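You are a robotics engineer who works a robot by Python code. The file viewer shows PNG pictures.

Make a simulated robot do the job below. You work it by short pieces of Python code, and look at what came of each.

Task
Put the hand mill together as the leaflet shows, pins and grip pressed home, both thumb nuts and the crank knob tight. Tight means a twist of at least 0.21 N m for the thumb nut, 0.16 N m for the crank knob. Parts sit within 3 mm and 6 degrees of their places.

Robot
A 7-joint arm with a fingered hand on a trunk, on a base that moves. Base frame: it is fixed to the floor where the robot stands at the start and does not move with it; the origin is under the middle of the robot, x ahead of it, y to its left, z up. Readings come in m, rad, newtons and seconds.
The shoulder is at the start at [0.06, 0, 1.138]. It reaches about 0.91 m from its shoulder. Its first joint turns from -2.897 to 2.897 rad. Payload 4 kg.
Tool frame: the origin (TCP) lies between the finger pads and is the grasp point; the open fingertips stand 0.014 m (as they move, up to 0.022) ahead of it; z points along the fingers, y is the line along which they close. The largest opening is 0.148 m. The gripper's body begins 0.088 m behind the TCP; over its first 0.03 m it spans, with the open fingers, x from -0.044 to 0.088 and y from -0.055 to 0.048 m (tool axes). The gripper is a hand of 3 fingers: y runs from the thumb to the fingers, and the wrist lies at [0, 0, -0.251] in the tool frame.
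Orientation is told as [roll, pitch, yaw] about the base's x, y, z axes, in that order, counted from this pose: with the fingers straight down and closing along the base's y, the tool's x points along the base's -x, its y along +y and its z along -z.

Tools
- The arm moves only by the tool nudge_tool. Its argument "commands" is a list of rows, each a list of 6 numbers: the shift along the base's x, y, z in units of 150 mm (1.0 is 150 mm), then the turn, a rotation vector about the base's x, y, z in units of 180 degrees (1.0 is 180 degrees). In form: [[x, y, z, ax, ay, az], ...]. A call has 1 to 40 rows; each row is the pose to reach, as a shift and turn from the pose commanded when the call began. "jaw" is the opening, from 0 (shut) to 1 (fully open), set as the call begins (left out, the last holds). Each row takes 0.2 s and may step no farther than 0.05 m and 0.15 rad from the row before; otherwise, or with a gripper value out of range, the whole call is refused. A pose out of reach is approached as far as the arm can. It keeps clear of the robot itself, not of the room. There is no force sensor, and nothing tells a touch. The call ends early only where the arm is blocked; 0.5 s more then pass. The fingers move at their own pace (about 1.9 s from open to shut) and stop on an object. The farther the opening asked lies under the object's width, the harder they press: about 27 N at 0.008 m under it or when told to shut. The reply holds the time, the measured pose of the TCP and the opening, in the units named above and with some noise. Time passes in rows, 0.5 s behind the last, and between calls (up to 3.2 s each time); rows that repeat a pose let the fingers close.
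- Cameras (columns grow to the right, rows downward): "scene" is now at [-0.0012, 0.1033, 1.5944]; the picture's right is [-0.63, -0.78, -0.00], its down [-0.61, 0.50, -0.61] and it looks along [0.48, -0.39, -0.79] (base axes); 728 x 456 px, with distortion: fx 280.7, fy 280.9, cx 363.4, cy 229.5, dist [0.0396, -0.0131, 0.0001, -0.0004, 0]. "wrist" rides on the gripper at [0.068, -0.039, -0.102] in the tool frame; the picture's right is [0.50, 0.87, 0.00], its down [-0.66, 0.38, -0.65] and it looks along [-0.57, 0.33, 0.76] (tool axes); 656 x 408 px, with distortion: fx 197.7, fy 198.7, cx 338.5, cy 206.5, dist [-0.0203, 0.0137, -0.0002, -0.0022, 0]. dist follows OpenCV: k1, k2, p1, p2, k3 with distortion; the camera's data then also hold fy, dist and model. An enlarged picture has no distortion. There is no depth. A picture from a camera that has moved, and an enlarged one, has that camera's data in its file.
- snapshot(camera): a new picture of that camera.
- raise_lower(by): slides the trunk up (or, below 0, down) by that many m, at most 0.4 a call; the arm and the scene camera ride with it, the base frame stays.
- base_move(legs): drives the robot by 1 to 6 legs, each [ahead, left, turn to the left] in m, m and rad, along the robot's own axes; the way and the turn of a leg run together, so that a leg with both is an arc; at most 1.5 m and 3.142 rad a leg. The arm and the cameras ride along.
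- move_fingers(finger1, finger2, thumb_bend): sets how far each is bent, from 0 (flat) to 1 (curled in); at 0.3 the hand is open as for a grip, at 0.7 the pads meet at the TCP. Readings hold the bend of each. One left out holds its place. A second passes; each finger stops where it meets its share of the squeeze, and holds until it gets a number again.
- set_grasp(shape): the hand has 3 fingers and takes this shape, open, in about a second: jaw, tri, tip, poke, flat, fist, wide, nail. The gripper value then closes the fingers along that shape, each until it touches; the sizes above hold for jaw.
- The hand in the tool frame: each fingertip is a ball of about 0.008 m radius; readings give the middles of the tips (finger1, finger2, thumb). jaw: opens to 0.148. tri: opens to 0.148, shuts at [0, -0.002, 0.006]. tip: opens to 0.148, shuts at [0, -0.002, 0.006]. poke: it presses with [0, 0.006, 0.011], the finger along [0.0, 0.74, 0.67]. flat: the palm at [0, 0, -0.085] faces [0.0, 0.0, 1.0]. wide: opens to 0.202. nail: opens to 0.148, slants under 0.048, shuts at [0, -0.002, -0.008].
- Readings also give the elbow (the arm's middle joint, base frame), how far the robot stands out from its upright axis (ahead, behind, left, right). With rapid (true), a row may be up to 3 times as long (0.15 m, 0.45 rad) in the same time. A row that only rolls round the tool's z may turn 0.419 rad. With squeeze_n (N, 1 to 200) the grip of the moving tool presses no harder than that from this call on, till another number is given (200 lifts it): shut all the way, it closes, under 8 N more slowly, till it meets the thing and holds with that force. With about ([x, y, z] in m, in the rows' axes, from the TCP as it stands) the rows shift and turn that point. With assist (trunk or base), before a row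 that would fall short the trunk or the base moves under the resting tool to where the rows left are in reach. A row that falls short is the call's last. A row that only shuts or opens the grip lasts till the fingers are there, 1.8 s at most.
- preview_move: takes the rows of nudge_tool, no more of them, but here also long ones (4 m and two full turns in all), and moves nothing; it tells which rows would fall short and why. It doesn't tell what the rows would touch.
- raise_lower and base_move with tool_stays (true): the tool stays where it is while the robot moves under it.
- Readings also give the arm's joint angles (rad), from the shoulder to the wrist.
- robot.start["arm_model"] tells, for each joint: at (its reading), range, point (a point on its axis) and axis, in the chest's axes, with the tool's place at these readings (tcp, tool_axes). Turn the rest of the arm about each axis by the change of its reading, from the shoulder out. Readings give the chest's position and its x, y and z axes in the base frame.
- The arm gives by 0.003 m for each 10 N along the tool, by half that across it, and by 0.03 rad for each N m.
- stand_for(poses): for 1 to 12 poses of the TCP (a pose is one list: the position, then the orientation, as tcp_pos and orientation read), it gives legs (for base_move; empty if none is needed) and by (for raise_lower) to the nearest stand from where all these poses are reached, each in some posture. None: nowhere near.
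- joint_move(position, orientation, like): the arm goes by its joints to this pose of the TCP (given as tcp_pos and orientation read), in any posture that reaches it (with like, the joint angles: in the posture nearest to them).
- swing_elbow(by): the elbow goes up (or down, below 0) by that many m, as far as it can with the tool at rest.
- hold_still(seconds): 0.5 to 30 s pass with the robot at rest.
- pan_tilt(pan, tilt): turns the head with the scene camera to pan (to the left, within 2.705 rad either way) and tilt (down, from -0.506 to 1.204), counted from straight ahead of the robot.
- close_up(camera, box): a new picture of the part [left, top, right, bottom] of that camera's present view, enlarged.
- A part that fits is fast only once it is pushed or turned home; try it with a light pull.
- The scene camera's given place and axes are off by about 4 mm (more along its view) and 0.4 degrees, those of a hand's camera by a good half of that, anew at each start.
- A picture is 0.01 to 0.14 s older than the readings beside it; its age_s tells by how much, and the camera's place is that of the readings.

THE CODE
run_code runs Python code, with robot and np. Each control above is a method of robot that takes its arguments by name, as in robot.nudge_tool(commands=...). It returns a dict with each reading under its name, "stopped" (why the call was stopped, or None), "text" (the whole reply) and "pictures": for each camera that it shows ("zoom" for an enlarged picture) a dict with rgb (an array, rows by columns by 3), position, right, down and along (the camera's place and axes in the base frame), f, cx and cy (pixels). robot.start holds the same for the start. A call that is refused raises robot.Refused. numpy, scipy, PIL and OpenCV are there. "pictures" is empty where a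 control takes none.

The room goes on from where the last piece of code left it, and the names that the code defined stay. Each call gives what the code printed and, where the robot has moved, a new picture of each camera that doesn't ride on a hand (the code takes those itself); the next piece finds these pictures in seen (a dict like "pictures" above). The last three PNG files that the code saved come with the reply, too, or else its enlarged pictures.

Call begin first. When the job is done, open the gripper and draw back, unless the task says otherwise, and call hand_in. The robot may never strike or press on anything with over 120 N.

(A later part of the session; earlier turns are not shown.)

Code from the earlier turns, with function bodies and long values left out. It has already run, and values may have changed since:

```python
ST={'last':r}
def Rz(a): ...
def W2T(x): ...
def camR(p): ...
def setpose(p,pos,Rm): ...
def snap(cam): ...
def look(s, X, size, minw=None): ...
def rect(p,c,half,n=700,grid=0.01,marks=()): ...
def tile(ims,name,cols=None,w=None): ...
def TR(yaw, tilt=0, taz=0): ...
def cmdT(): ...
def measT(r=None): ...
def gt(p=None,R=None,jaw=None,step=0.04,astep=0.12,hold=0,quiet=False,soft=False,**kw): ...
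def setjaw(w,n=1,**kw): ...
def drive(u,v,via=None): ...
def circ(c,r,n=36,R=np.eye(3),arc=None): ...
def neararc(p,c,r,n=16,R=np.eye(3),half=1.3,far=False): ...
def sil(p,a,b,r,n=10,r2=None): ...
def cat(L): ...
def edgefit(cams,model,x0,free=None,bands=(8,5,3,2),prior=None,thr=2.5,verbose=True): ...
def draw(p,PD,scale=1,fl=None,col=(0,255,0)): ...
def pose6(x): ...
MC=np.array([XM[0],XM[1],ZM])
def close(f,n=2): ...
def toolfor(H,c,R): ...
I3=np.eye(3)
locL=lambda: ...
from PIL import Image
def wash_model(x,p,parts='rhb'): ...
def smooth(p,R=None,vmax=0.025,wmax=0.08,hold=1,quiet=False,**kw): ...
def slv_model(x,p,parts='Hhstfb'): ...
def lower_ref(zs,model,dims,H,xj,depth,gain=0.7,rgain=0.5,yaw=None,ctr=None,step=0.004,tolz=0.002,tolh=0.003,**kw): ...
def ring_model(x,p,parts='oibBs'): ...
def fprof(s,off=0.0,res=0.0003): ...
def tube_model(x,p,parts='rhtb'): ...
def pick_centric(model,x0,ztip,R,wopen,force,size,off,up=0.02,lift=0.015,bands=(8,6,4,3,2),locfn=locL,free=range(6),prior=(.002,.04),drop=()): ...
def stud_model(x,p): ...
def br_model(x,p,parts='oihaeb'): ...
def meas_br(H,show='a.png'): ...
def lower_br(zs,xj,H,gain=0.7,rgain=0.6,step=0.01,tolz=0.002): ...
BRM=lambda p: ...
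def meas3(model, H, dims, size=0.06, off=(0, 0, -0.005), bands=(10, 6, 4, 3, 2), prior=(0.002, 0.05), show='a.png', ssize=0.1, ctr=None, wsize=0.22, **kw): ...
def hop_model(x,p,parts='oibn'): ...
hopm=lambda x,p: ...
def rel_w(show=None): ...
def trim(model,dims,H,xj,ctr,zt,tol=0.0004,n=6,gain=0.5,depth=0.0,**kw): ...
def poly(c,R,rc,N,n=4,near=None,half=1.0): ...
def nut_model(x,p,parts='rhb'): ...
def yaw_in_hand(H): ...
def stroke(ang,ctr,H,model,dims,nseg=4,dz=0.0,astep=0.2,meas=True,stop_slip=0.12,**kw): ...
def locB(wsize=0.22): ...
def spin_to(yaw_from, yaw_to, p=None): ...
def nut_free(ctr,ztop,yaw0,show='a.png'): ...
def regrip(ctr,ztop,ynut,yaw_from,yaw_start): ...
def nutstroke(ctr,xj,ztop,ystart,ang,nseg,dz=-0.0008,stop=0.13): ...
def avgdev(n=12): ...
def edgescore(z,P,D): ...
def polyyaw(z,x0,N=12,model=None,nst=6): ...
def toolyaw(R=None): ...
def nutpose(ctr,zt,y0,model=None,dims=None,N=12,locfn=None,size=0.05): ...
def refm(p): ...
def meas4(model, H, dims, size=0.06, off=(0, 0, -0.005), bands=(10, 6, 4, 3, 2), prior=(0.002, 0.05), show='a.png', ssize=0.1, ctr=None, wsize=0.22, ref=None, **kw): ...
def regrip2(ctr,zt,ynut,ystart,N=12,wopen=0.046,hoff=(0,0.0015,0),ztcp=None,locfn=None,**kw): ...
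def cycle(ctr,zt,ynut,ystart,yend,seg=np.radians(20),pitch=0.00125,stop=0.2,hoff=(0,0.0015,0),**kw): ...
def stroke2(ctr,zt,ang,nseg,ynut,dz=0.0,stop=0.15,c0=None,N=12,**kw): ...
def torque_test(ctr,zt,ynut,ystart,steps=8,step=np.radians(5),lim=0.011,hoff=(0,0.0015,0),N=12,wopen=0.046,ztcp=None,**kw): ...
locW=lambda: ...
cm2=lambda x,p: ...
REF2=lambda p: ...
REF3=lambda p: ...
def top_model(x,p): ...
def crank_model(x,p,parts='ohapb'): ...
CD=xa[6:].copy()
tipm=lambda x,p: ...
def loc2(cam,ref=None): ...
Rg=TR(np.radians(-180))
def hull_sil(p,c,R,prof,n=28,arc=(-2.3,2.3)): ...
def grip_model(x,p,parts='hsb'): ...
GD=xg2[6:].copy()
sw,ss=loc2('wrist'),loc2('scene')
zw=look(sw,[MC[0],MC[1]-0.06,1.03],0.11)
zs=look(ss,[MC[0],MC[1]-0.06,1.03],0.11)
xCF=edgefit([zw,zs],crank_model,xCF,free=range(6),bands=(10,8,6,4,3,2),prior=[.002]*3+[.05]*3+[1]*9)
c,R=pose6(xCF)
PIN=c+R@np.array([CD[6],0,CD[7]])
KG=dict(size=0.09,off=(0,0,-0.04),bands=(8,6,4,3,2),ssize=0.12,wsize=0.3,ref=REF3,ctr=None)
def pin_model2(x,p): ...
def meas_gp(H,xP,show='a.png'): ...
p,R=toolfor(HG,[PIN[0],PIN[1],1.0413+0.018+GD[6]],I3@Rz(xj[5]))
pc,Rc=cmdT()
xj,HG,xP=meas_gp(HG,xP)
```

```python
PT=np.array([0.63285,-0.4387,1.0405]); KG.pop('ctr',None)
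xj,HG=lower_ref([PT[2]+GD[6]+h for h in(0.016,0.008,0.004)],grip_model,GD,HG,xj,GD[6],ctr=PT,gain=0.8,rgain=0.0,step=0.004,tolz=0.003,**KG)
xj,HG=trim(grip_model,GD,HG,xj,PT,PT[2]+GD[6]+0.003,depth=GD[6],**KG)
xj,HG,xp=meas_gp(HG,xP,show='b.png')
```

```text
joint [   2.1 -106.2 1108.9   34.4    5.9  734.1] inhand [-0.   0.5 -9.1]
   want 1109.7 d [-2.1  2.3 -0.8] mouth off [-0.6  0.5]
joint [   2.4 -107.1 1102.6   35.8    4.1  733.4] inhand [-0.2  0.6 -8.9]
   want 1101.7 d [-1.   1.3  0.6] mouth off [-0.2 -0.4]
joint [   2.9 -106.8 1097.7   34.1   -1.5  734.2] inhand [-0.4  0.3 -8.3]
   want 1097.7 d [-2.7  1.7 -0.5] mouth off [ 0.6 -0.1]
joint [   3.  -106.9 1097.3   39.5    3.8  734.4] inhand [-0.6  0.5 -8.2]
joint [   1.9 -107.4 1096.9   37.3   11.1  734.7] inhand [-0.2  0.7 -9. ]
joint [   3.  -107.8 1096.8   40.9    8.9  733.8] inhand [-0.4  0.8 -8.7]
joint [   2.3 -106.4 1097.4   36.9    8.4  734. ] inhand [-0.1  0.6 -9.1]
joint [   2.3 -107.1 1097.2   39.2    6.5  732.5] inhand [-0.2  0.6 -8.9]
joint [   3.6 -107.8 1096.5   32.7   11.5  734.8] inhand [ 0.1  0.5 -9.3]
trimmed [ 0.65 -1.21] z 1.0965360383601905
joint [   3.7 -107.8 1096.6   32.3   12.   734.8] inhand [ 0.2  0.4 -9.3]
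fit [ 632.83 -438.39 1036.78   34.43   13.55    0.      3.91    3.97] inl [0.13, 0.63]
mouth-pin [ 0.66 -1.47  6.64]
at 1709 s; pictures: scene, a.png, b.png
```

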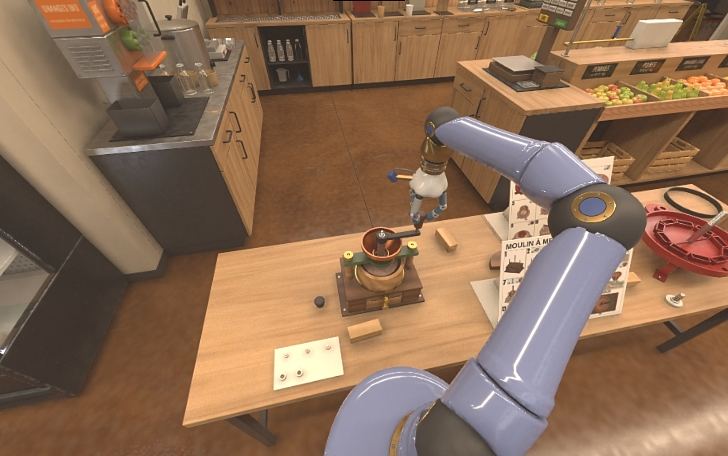

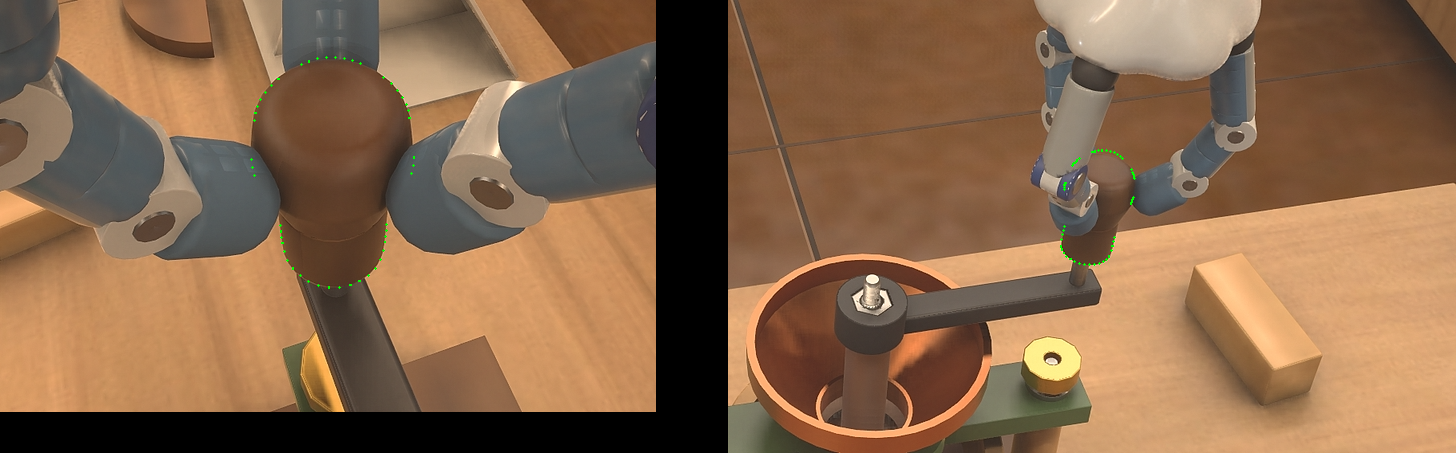

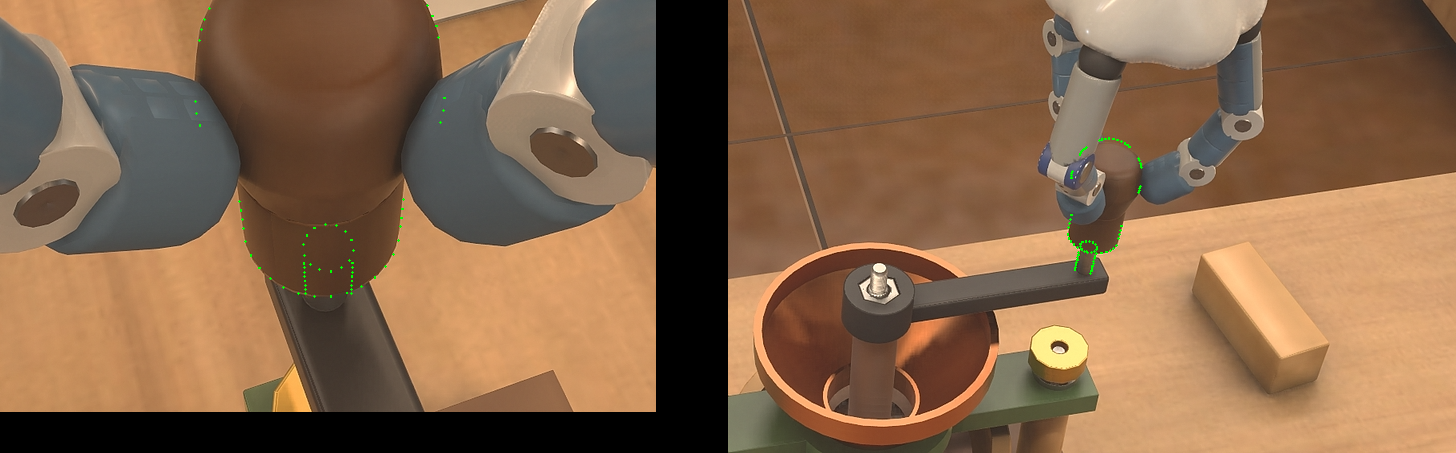

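```python
xj,HG=trim(grip_model,GD,HG,xj,PT,PT[2]+GD[6]+0.003,depth=GD[6],gain=0.35,tol=0.0005,n=8,**KG)
xj,HG=lower_ref([PT[2]+GD[6]+h for h in(0.001,-0.001,-0.003,-0.005,-0.007)],grip_model,GD,HG,xj,GD[6],ctr=PT,gain=0.3,rgain=0.0,step=0.003,tolz=0.0018,**KG)
```

```text
joint [   2.7 -106.6 1097.5   34.3    9.3  732.7] inhand [-0.   0.5 -9.1]
trimmed [-0.15  0.13] z 1.097488004610211
joint [   3.8 -105.7 1094.2   26.7    3.   731.9] inhand [-0.1  0.5 -8.9]
   want 1094.7 d [-0.3  1.7 -1.1] mouth off [1.2 0.6]
joint [   4.  -105.8 1092.9   25.6    3.8  732.6] inhand [-0.1  0.5 -8.9]
   want 1092.7 d [-1.   2.   0.2] mouth off [1.4 0.4]
joint [   3.3 -106.3 1090.3   37.9    2.1  733.9] inhand [-0.7  0.7 -8.2]
   want 1090.7 d [-0.3  1.9 -0.2] mouth off [0.8 0.6]
joint [   3.3 -106.4 1088.5   44.1    7.1  734. ] inhand [-0.5  1.1 -8.8]
   want 1088.7 d [ 0.   2.  -0.5] mouth off [0.6 0.9]
joint [   3.1 -107.2 1087.1   46.2    1.8  733.7] inhand [-0.5  0.7 -9. ]
   want 1086.7 d [-0.7  2.1 -0.7] mouth off [0.6 0.1]
at 1715 s; pictures: scene, a.png
```

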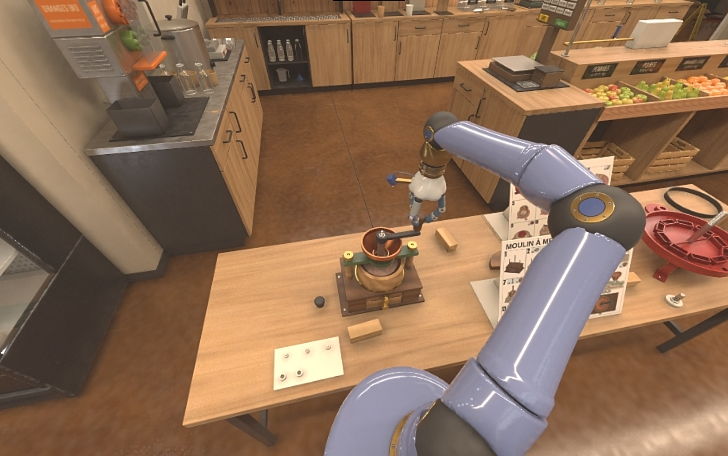

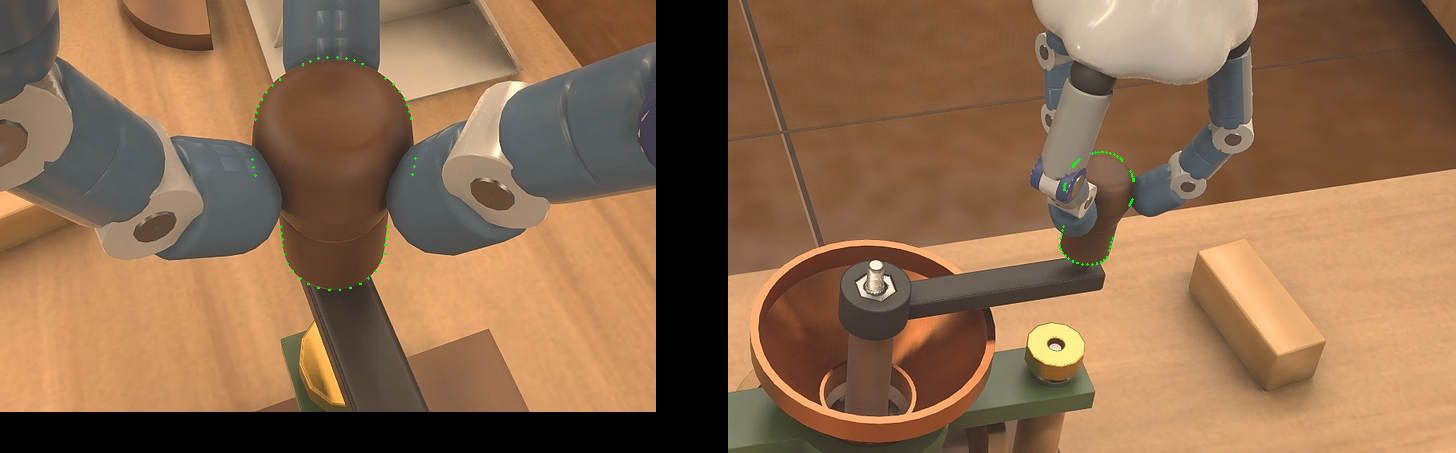

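```python
def gap_now(H,show='a.png'):
    global xCF
    xj,H,sw,ss=meas4(grip_model,H,GD,show=None,**KG)
    zs=look(ss,[MC[0],MC[1]-0.06,1.03],0.1); zw=look(sw,[MC[0],MC[1]-0.06,1.02],0.1)
    xc=edgefit([zs,zw],lambda x,p:crank_model(x,p,'oa'),xCF,free=[0,1,2,3,5],bands=(8,6,4,3,2),prior=[.0007]*3+[.05]*3+[1]*9,verbose=False)
    c,R=pose6(xc); pb=c+R@np.array([CD[6],0,-CD[4]]); cg,Rg_=pose6(xj); e=cg-Rg_[:,2]*GD[6]
    d=(measT()[0]-cmdT()[0])*1000
    print('   crank',((xc[:3]-[MC[0],MC[1],0])*1000).round(1),'tilt',round(xc[3]*1000),'yaw',round(np.degrees(xc[5]),1),'| mouth-base',((e-pb)*1000).round(1),'| d',d.round(1))
    xCF=xc
    tile([draw(z,cat([crank_model(xc,z,'oa'),grip_model(xj,z)])) for z in(zw,zs)],show)
    return xj,H,(e-pb)[2],d[2]
for k in range(8):
    pc,Rc=cmdT(); gt(pc+[0,0,-0.002],Rc,hold=1,quiet=True)
    xj,HG,gap,dz=gap_now(HG)
    if dz>2.5: break
```

```text
joint [   2.  -107.  1084.8   45.8   -4.1  734.2] inhand [-0.7  0.7 -8.8]
   crank [  -0.5   -1.  1031.6] tilt 30 yaw -88.5 | mouth-base [-0.3  0.  12.8] | d [-1.8  0.9 -1.3]
joint [   1.9 -108.2 1082.8   63.5    6.3  733.2] inhand [-0.7  0.8 -8.8]
   crank [  -0.6   -1.4 1031.7] tilt 33 yaw -89.0 | mouth-base [-0.   0.1 11.1] | d [-0.6 -0.2  0.3]
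joint [   1.2 -107.9 1080.5   55.6    2.2  734.5] inhand [-0.8  0.6 -8.4]
   crank [  -0.4   -1.6 1031.8] tilt 38 yaw -89.4 | mouth-base [0.  0.1 9.1] | d [-1.8  0.9 -0.6]
joint [   1.  -108.1 1078.9   61.3    1.8  735. ] inhand [-0.6  0.5 -8.8]
   crank [  -0.5   -1.5 1032.2] tilt 42 yaw -89.4 | mouth-base [-0.   0.1  7.6] | d [-2.9  0.8  0.6]
joint [   0.8 -108.4 1076.6   66.9   -1.8  734.5] inhand [-1.1  0.5 -8.2]
   crank [  -0.5   -1.5 1031.6] tilt 37 yaw -89.4 | mouth-base [-0.   0.3  5.4] | d [-2.7  0.3  0.6]
joint [   1.4 -108.2 1075.2   71.     0.6  733.3] inhand [-0.7  0.6 -8.8]
   crank [  -0.7   -1.4 1031.8] tilt 36 yaw -89.0 | mouth-base [-0.   0.5  3.8] | d [-0.5 -0.3  0.5]
joint [   1.7 -108.3 1074.3   71.2    1.7  734.9] inhand [-0.7  0.6 -8.7]
   crank [  -0.6   -1.4 1031.7] tilt 39 yaw -89.0 | mouth-base [-0.   0.4  3.2] | d [-1.7  0.2  0.3]
joint [   1.2 -107.4 1073.4   50.3   -3.5  732.5] inhand [-1.   0.5 -8.2]
   crank [  -0.4   -1.6 1032.1] tilt 42 yaw -89.3 | mouth-base [0.2 0.4 2.2] | d [-1.6  1.8  2.4]
at 1723 s; pictures: scene, a.png
```

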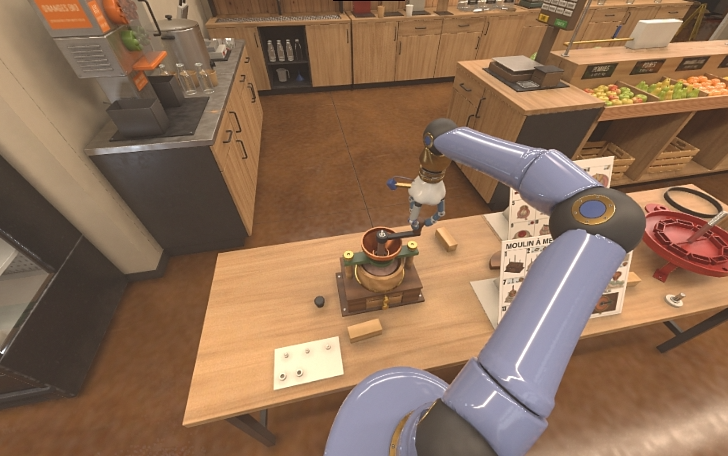

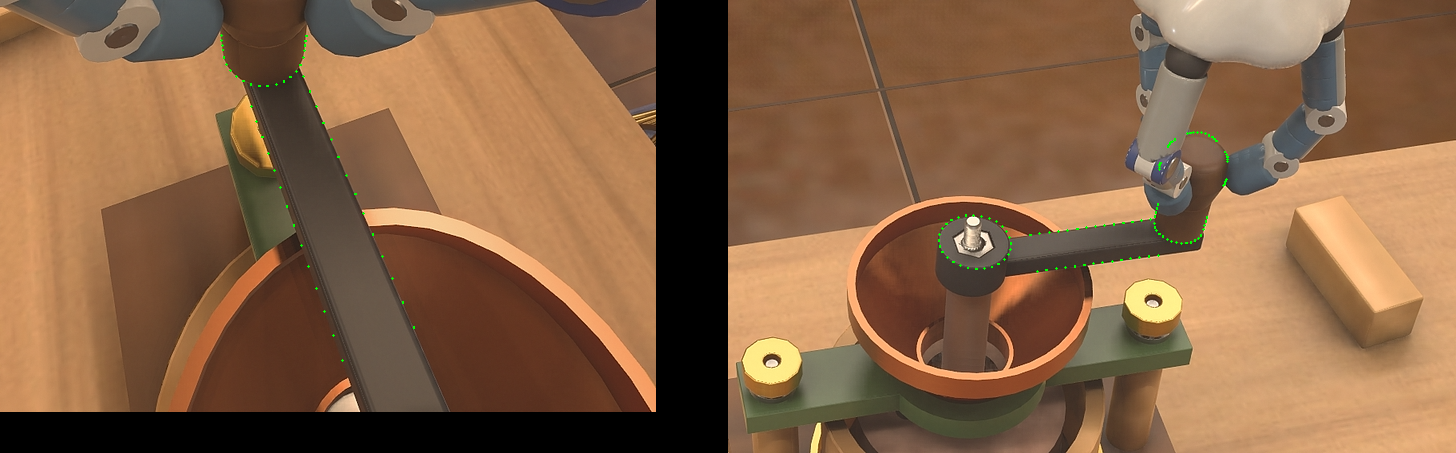

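```python
close(200,n=2)
for k in range(6):
    pc,Rc=cmdT(); gt(pc+[0,0,-0.0015],Rc,hold=1,quiet=True)
    xj,HG,gap,dz=gap_now(HG)
    if dz>7.5 or HG[0][2]<-0.013: break
```

```text
closed w 0.0279 [[ 15.8   9.3   5.5]
 [-17.7   9.9   4.7]
 [ -0.4 -20.6   4.9]]
joint [   0.9 -107.3 1073.    48.6   -4.4  733. ] inhand [-1.   0.4 -8.3]
   crank [  -0.3   -1.6 1032.4] tilt 48 yaw -89.5 | mouth-base [0.2 0.3 2.2] | d [-1.9  1.9  3.5]
joint [   1.  -107.1 1073.    47.    -0.1  731.4] inhand [-0.7  0.7 -9.1]
   crank [  -0.4   -1.6 1032.5] tilt 51 yaw -89.5 | mouth-base [0.1 0.3 2.4] | d [-1.1  1.2  4.6]
joint [   0.8 -107.3 1072.5   51.2   -0.5  731.2] inhand [-0.7  0.8 -9.3]
   crank [  -0.4   -1.6 1032.5] tilt 56 yaw -89.6 | mouth-base [0.1 0.3 2.4] | d [-2.6  1.1  5.3]
joint [   0.8 -107.4 1072.2   54.1   -1.7  733. ] inhand [-0.8  0.9 -9.2]
   crank [  -0.5   -1.6 1032.5] tilt 59 yaw -89.5 | mouth-base [0.1 0.3 2.3] | d [-2.7  1.1  6.7]
joint [   1.  -107.2 1071.9   48.    -1.2  733.7] inhand [-0.7  0.6 -9.3]
   crank [  -0.5   -1.7 1032.5] tilt 63 yaw -89.4 | mouth-base [0.  0.2 2.4] | d [-2.4  1.6  7.8]
at 1728 s; pictures: scene, a.png
```

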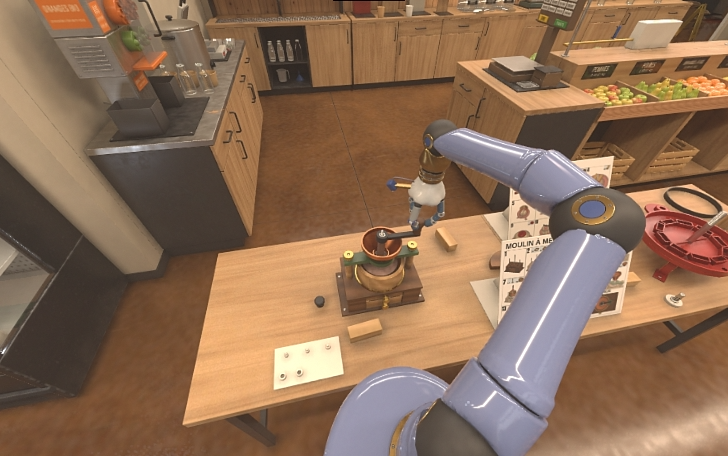

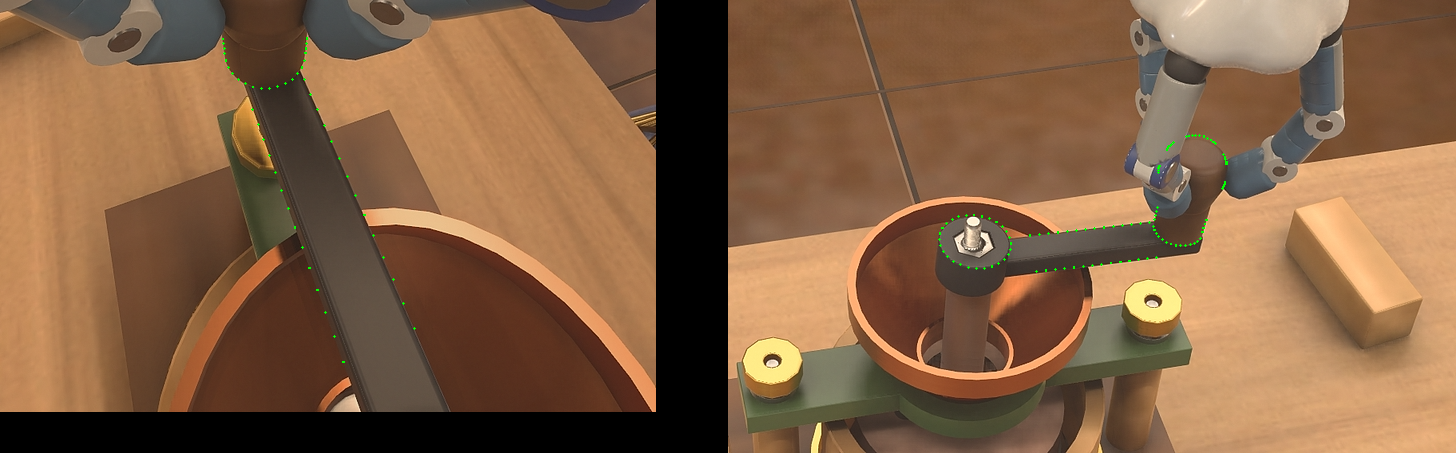

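```python
pc,Rc=cmdT(); gt(pc+[0,0,0.0075],Rc,step=0.003,hold=1)
xj,HG,gap,dz=gap_now(HG)
setjaw(0.054,n=4)
pc,Rc=cmdT(); smooth(pc+[0,0,0.06],Rc,vmax=0.012)
smooth([0.54,-0.22,1.12],TR(np.radians(-100)),vmax=0.035,wmax=0.12)
Rt=TR(np.radians(-97),np.radians(45),np.radians(-67))
smooth([0.53,-0.21,1.08],Rt,vmax=0.03,wmax=0.12)
smooth([0.53,-0.21,1.006],Rt,vmax=0.02)
sw=snap('wrist'); print(sw['position']); z1=look(sw,[0.632,-0.43,1.03],0.06)
tile([Image.fromarray(sw['rgb']).rotate(180),Image.fromarray(z1['rgb']).rotate(180)],'b.png')
```

```text
t=1728.8 pT=[ 635.311 -439.4005 1064.3  ] d=[0.6876 2.0243 1.7168] dR=[ 1.9308 -0.4133 -1.7946] yaw=-138.2 w=0.0283 q=[1.021, 0.935, 1.311, 1.492, -0.883, 1.384, 1.169]
joint [   2.1 -106.9 1072.6   43.3   -3.5  733. ] inhand [-1.   0.4 -8.1]
   crank [  -0.3   -1.6 1032.4] tilt 53 yaw -88.9 | mouth-base [0.2 0.3 2.2] | d [0.7 2.  1.7]
t=1732.8 pT=[ 633.2583 -442.3866 1122.1  ] d=[-1.365 -0.9618 -0.4832] dR=[ 1.9308 -0.4133 -1.7946] yaw=-138.2 w=0.0549 q=[1.014, 0.871, 1.358, 1.389, -0.822, 1.504, 1.121]
t=1735.4 pT=[ 538.0896 -218.5982 1119.2  ] d=[-1.9104 1.4018 -0.8  ] dR=[ 0.6303 -2.1454 -6.7717] yaw=-100.4 w=0.0549 q=[0.853, 0.759, 1.599, 1.826, -0.773, 1.405, 1.094]
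t=1737.9 pT=[ 530.3637 -210.9398 1079.2  ] d=[ 0.3637 -0.9398 -0.8  ] dR=[ 4.9998 -0.9213 -0.4055] yaw=-97.1 w=0.0549 q=[0.192, 0.654, 1.141, 1.969, -1.176, 1.648, 1.543]
t=1739.5 pT=[ 529.9536 -211.6826 1004.5  ] d=[-0.0464 -1.6826 -1.5  ] dR=[-0.9823 -0.0031 -1.7943] yaw=-97.1 w=0.0549 q=[0.105, 0.803, 1.018, 2.019, -1.286, 1.587, 1.698]
[ 0.4813 -0.0952  1.0216]
at 1739 s; pictures: scene, a.png, b.png
```

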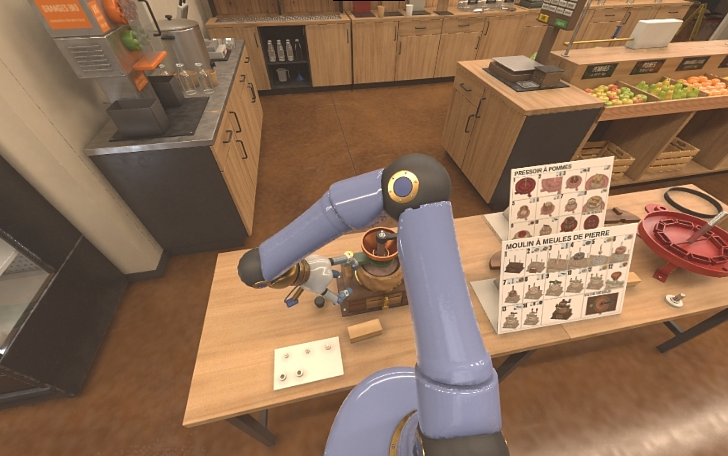

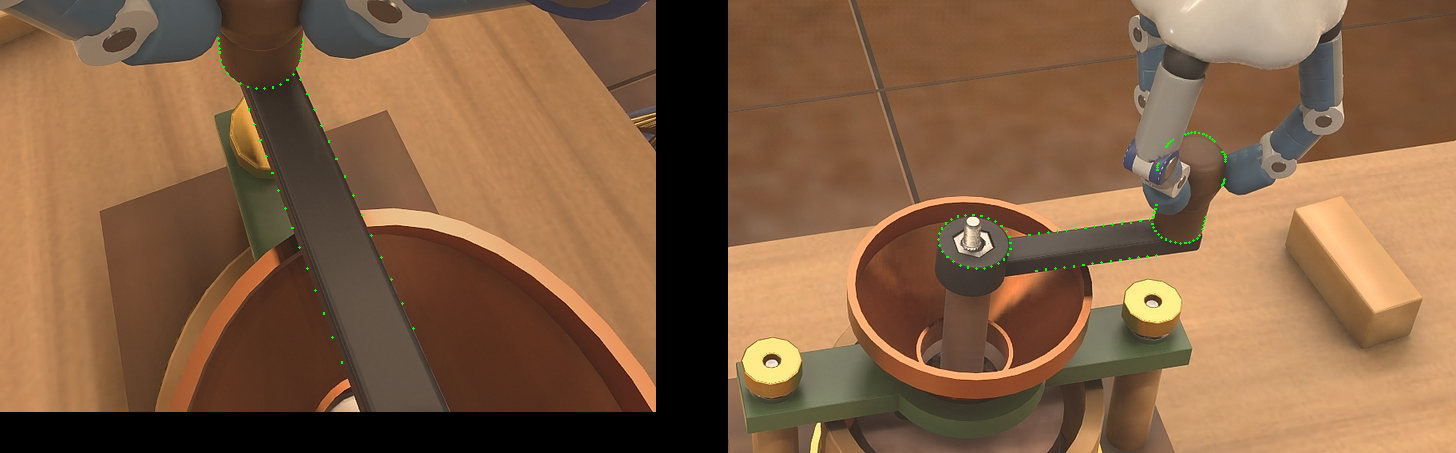

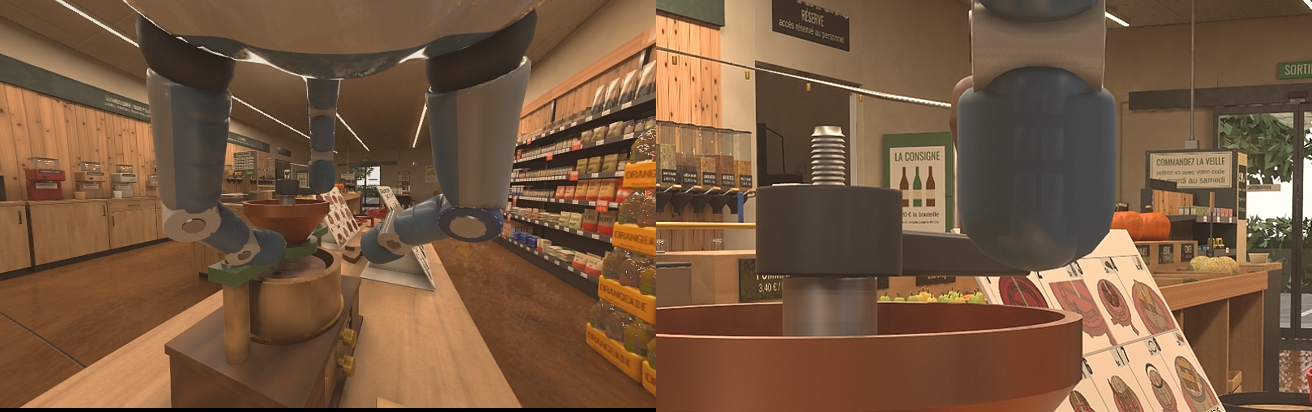

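```python
Rt=TR(np.radians(-80),np.radians(45),np.radians(-50))
smooth([0.50,-0.28,1.006],Rt,vmax=0.02,jaw=0.10/0.148); setjaw(0.10,n=2)
sw=snap('wrist'); print(sw['position']); z1=look(sw,[0.632,-0.42,1.03],0.06)
tile([Image.fromarray(sw['rgb']).rotate(180),Image.fromarray(z1['rgb']).rotate(180)],'b.png')
```

```text
t=1741.0 pT=[ 500.224 -278.5449 1004.  ] d=[ 0.224  1.4551 -2.  ] dR=[ 0.0725 -1.0683 1.112 ] yaw=-80.0 w=0.0978 q=[0.407, 0.593, 1.136, 2.435, -1.492, 1.328, 1.628]
[ 0.4207 -0.1798  1.0234]
at 1742 s; pictures: scene, b.png
```

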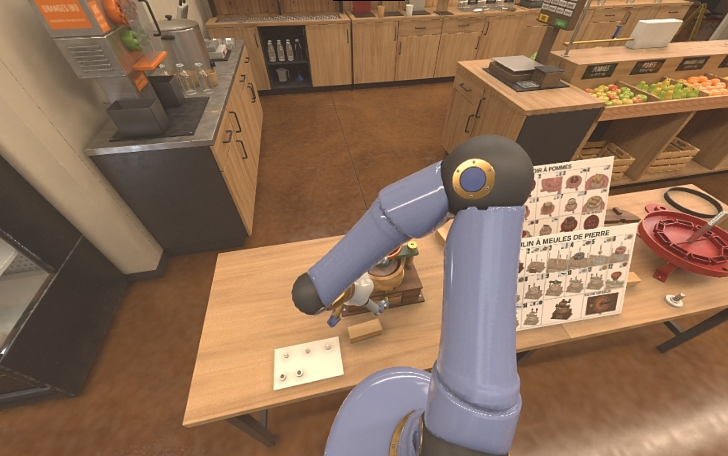

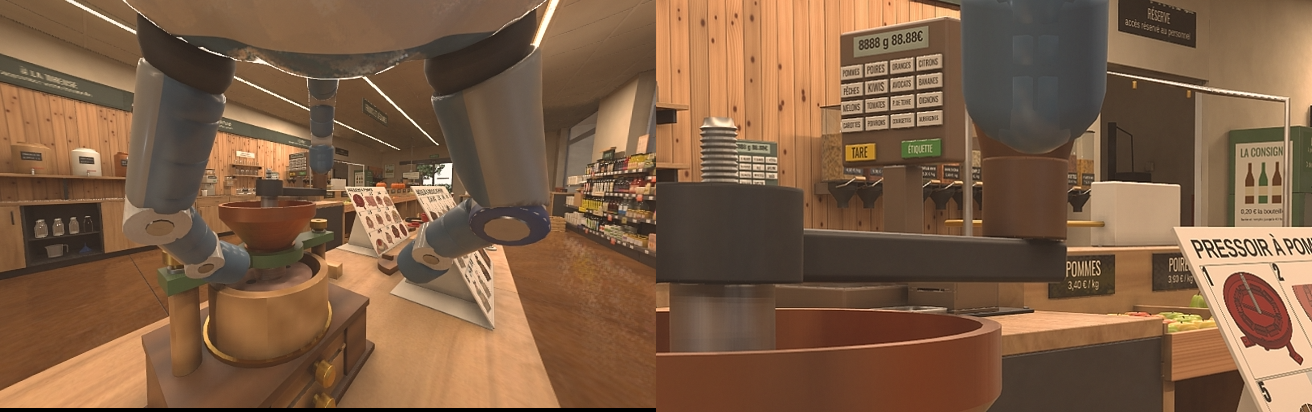

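```python
im=Image.fromarray(z1['rgb']).rotate(180).crop((290,180,450,300)).resize((1120,840),Image.BICUBIC)
a=np.array(im).astype(float); a=(255*(a/255)**0.6).clip(0,255).astype(np.uint8); Image.fromarray(a).save('b.png'); print(z1['f'])
```

```text
1182.1
at 1742 s; pictures: b.png
```

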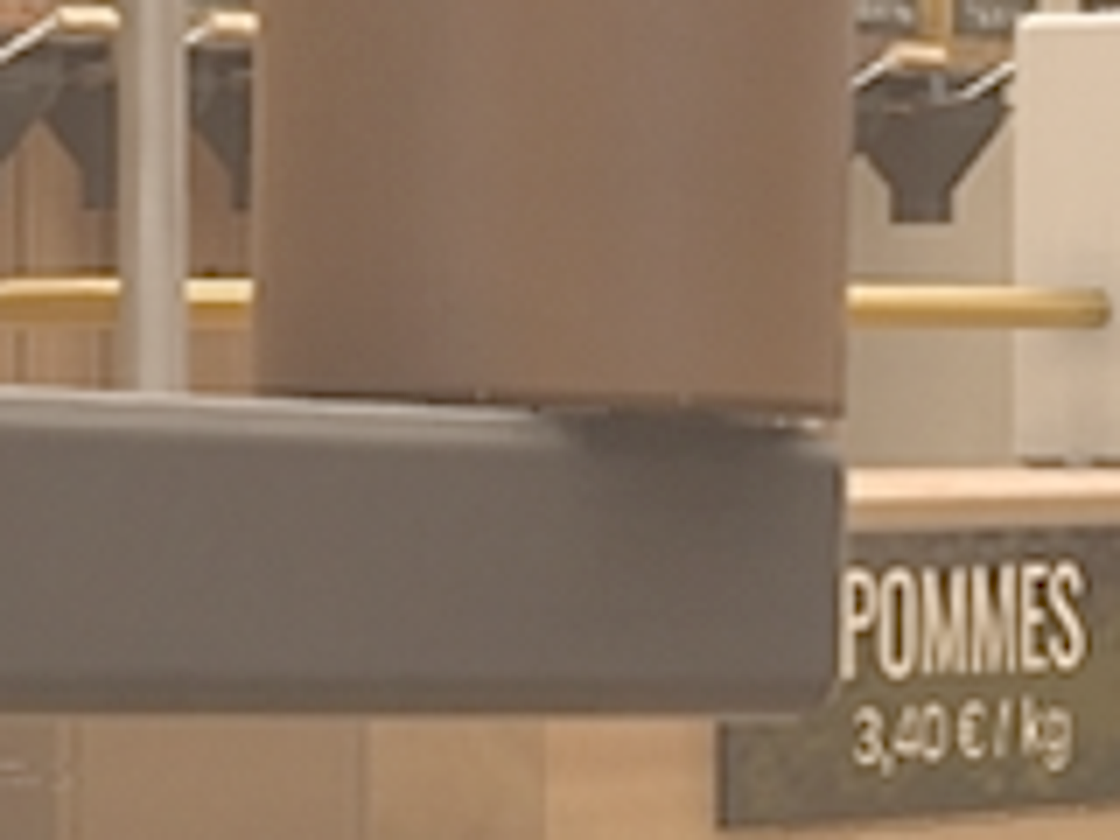

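```python
smooth([0.52,-0.20,1.06],TR(np.radians(-100)),vmax=0.025,wmax=0.12)
drive(0.08,-0.21)
Rg=TR(np.radians(-140))
smooth([0.61,-0.115,1.0],Rg,vmax=0.03,wmax=0.12,jaw=0.056/0.148)
smooth([0.605,-0.125,0.86],Rg,vmax=0.03)
sw=snap('wrist'); ss=loc2('scene'); zw=look(sw,[0.605,-0.128,0.775],0.07); zs=look(ss,[0.605,-0.128,0.775],0.07)
smooth([0.605,-0.125,0.822],Rg,vmax=0.02)
s2=snap('wrist'); z2=look(s2,[0.605,-0.128,0.775],0.06)
tile([Image.fromarray(zw['rgb']).rotate(180),zs,Image.fromarray(z2['rgb']).rotate(180),rect(zw,[0.605,-0.128,0.787],0.03,n=450)],'b.png',cols=2)
ZK=[zw,zs,z2]
```

```text
t=1744.5 pT=[ 519.6886 -199.5529 1059.  ] d=[-0.3114 0.4471 -1.  ] dR=[-1.6249 2.3151 2.2273] yaw=-99.9 w=0.0978 q=[0.796, 0.771, 1.497, 1.974, -0.824, 1.241, 1.189]
robot [ 0.0794 -0.2094  1.1532] head -0.0016580505069807572 None t=1745.8 pT=[ 518.7495 -102.5097 1059.8  ] d=[0. 0. 0.] dR=[0. 0. 0.] yaw=-100.0 w=0.0978 q=[0.796, 0.77, 1.497, 1.974, -0.824, 1.241, 1.189]
t=1748.5 pT=[ 611.4271 -113.134  999.8  ] d=[ 1.4271 1.866 -0.2  ] dR=[-0.2516 -2.8172 -3.641 ] yaw=-140.2 w=0.0554 q=[0.55, 0.867, 1.136, 1.702, -0.859, 1.155, 1.709]
t=1750.7 pT=[ 602.4847 -123.6242 858.5  ] d=[-2.5153 1.3758 -1.5  ] dR=[-0.2516 -2.8172 -3.641 ] yaw=-140.2 w=0.0554 q=[0.469, 1.063, 0.92, 1.778, -1.087, 0.904, 1.84]
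t=1751.9 pT=[ 605.5077 -124.0009 821.8  ] d=[ 0.5077 0.9991 -0.2  ] dR=[-0.2516 -2.8172 -3.641 ] yaw=-140.2 w=0.0554 q=[0.426, 1.126, 0.85, 1.749, -1.134, 0.845, 1.861]
at 1752 s; pictures: scene, b.png
```

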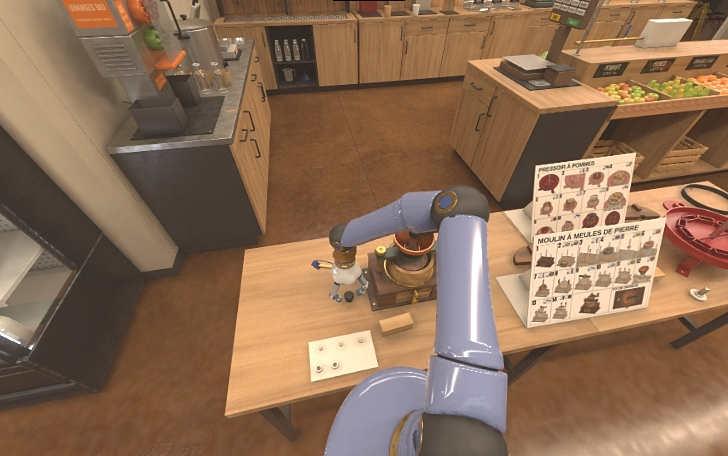

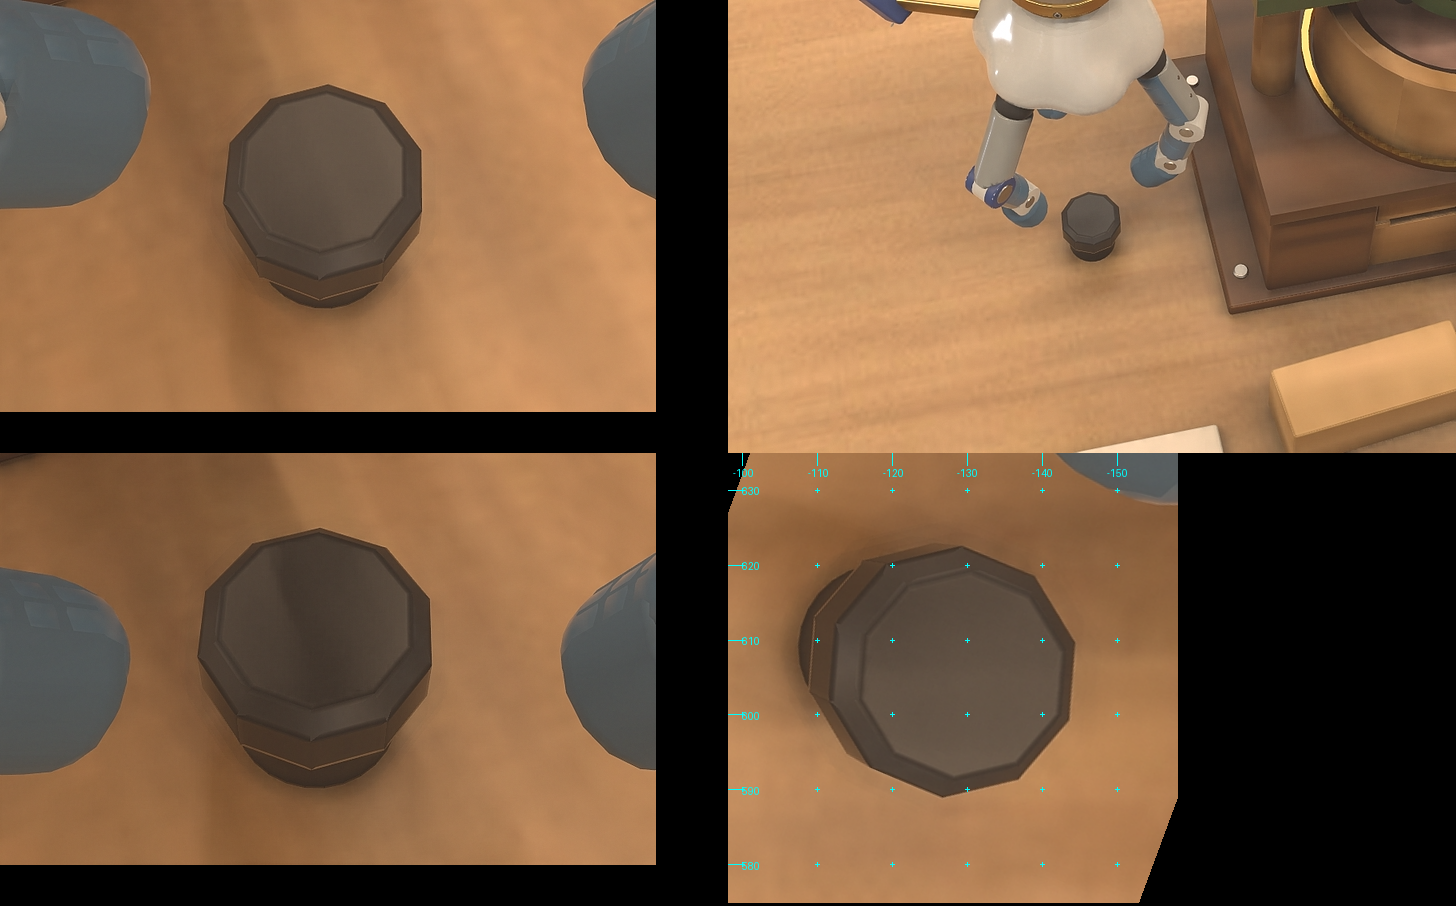

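```python
def knob_model(x,p,parts='rbB'):
    c,R=pose6(x);rc,th,rb,L_=x[6:10];L=[];a_=R[:,2]
    if 'r' in parts: L+=poly(c,R,rc,10)
    if 'b' in parts:
        d=R.T@(p['position']-c); a=np.arctan2(d[1],d[0]); th_=np.linspace(a-0.7,a+0.7,14); w=np.pi/5
        ph=(th_%w)-w/2; r=rc*np.cos(w/2)/np.cos(ph); tn=th_-ph
        L.append((c-a_*th+(np.stack([np.cos(th_),np.sin(th_),0*th_],-1)*r[:,None])@R.T,np.stack([-np.sin(tn),np.cos(tn),0*tn],-1)@R.T))
    if 'B' in parts: L.append(neararc(p,c-a_*L_,rb,14,R,0.95))
    return cat(L)
xK=np.r_[0.6057,-0.1283,0.787,0,0,np.radians(-4),0.0167,0.010,0.0125,0.027]
xK=edgefit(ZK,knob_model,xK,free=[0,1,2,5,6,7,8,9],bands=(14,10,6,4,3,2),prior=[.003]*3+[.1]*3+[.002]*4)
ZZ=[]
for z in ZK:
    xi=edgefit([z],knob_model,xK,free=[0,1,2],bands=(8,5,3,2),prior=[.001]*3+[1]*7)
    ZZ.append(setpose(z,z['position']-(xi[:3]-xK[:3]),camR(z)))
xK=edgefit(ZZ,knob_model,xK,free=[0,1,2,5,6,7,8,9],bands=(6,4,3,2),prior=[.001]*3+[.1]*3+[.002]*4)
tile([draw(z,knob_model(xK,z)) for z in ZZ],'b.png',cols=2)
```

```text
fit [ 605.67 -128.29  785.84    0.      0.    -80.38   17.04   10.55   12.28   26.7 ] inl [0.78, 0.66, 0.25]
fit [ 605.69 -128.3   785.93    0.      0.    -80.38   17.04   10.55   12.28   26.7 ] inl [0.76]
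fit [ 606.12 -127.77  785.01    0.      0.    -80.38   17.04   10.55   12.28   26.7 ] inl [0.82]
fit [ 606.29 -129.78  782.37    0.      0.    -80.38   17.04   10.55   12.28   26.7 ] inl [0.68]
fit [ 605.69 -128.26  785.96    0.      0.    -82.98   17.     10.69   12.41   26.7 ] inl [0.74, 0.84, 0.69]
at 1752 s; pictures: b.png
```

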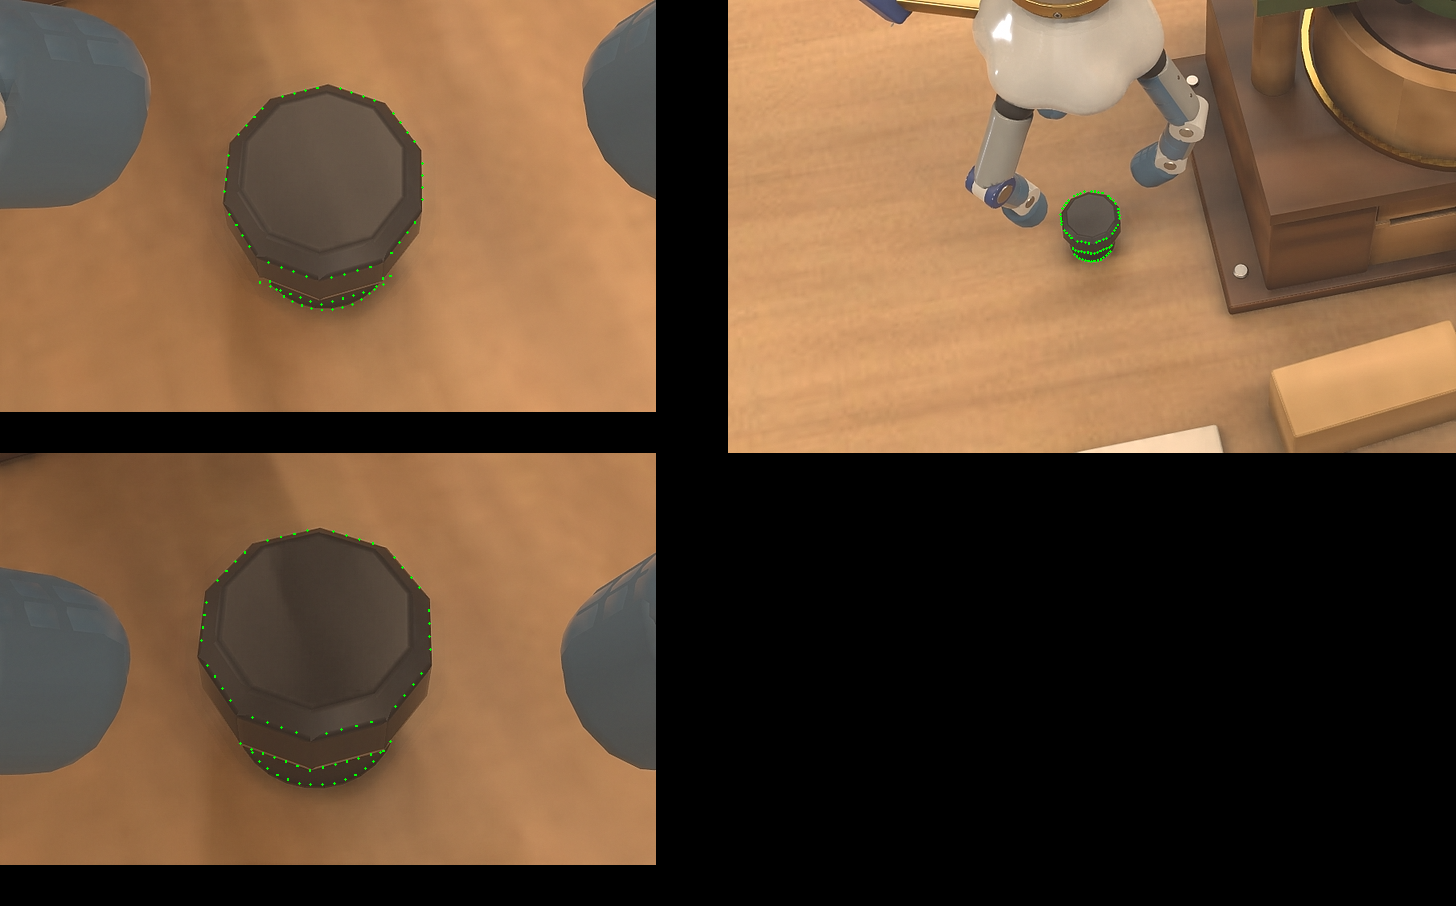

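```python
s2=snap('wrist'); z2=look(s2,[0.605,-0.128,0.775],0.06); ZK[2]=z2
x=xK.copy(); x[7]=0.009; x[9]=0.026
ZZ=[]
for z in ZK:
    xi=edgefit([z],lambda x,p:knob_model(x,p,'r'),x,free=[0,1,2,5],bands=(12,8,5,3,2),prior=[.002]*3+[1]*7)
    ZZ.append(setpose(z,z['position']-(xi[:3]-x[:3]),camR(z)))
x=edgefit(ZZ,knob_model,x,free=[5,7,8,9],bands=(6,4,3,2),prior=[.001]*3+[.1]*3+[.002]*4)
tile([draw(z,knob_model(x,z)) for z in ZZ],'b.png',cols=2)
```

```text
fit [ 605.75 -128.12  786.33    0.      0.    -81.77   17.      9.     12.41   26.  ] inl [1.0]
fit [ 606.45 -127.78  784.25    0.      0.   -131.71   17.      9.     12.41   26.  ] inl [0.95]
fit [ 606.99 -127.91  785.08    0.      0.    -81.79   17.      9.     12.41   26.  ] inl [1.0]
fit [ 605.69 -128.26  785.96    0.      0.    -82.43   17.      8.69   12.76   25.04] inl [0.96, 0.76, 0.97]
at 1752 s; pictures: b.png
```

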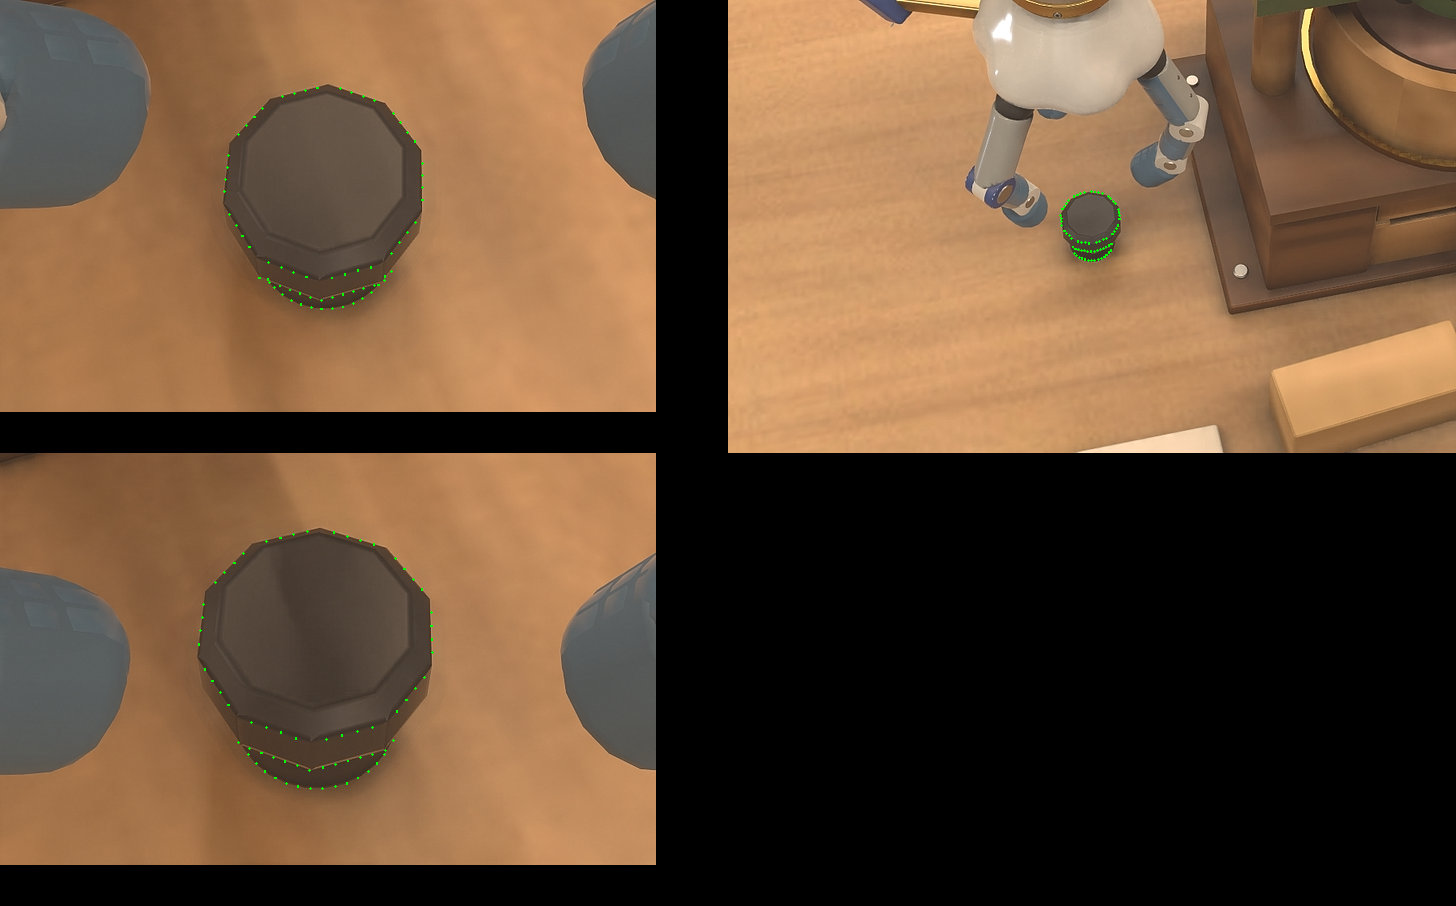

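```python
xK=x.copy(); xK[:3]=[0.6062,-0.128,0.785]; KD=xK[6:].copy()
yk=xK[5]+np.radians(18-270+108); print(np.degrees(yk)); Rk=TR(yk)
xj,HK=pick_centric(knob_model,xK,0.7803,Rk,0.054,18,0.07,(0,0,-0.008),up=0.02,lift=0.015,locfn=locW,bands=(12,8,6,4,3,2))
print(xj[:6]*1000)
```

```text
-148.72288904939919
 servo err [-0.76  0.88 -0.47] [-2.8  0.9 -2.3]
 servo err [ 0.35  1.97 -0.57] [-2.4  1.6 -2.1]
 servo err [ 0.45  1.35 -0.02] [-3.1  1.8 -4.4]
 servo err [-0.15 -0.47  0.36] [-3.4  0.6 -2.4]
 servo err [ 0.01 -0.65  0.06] [-3.5  0.5 -2.4]
closed w 0.0299 [[ 18.3  10.7   4.2]
 [-17.4  11.2   4.9]
 [ -0.4 -21.5   5.2]]
fit [ 606.53 -128.82  785.83    5.11   -8.51 -101.96   17.      8.69   12.76   25.04] inl [0.82]
fit [ 605.92 -130.72  801.42   16.47  -13.2  -106.16   17.      8.69   12.76   25.04] inl [0.69]
inhand [-0.0517  0.5098  0.5588]
[ 605.9176 -130.7234  801.4202   16.4675  -13.2047 -106.1594]
at 1759 s; pictures: scene, b.png
```

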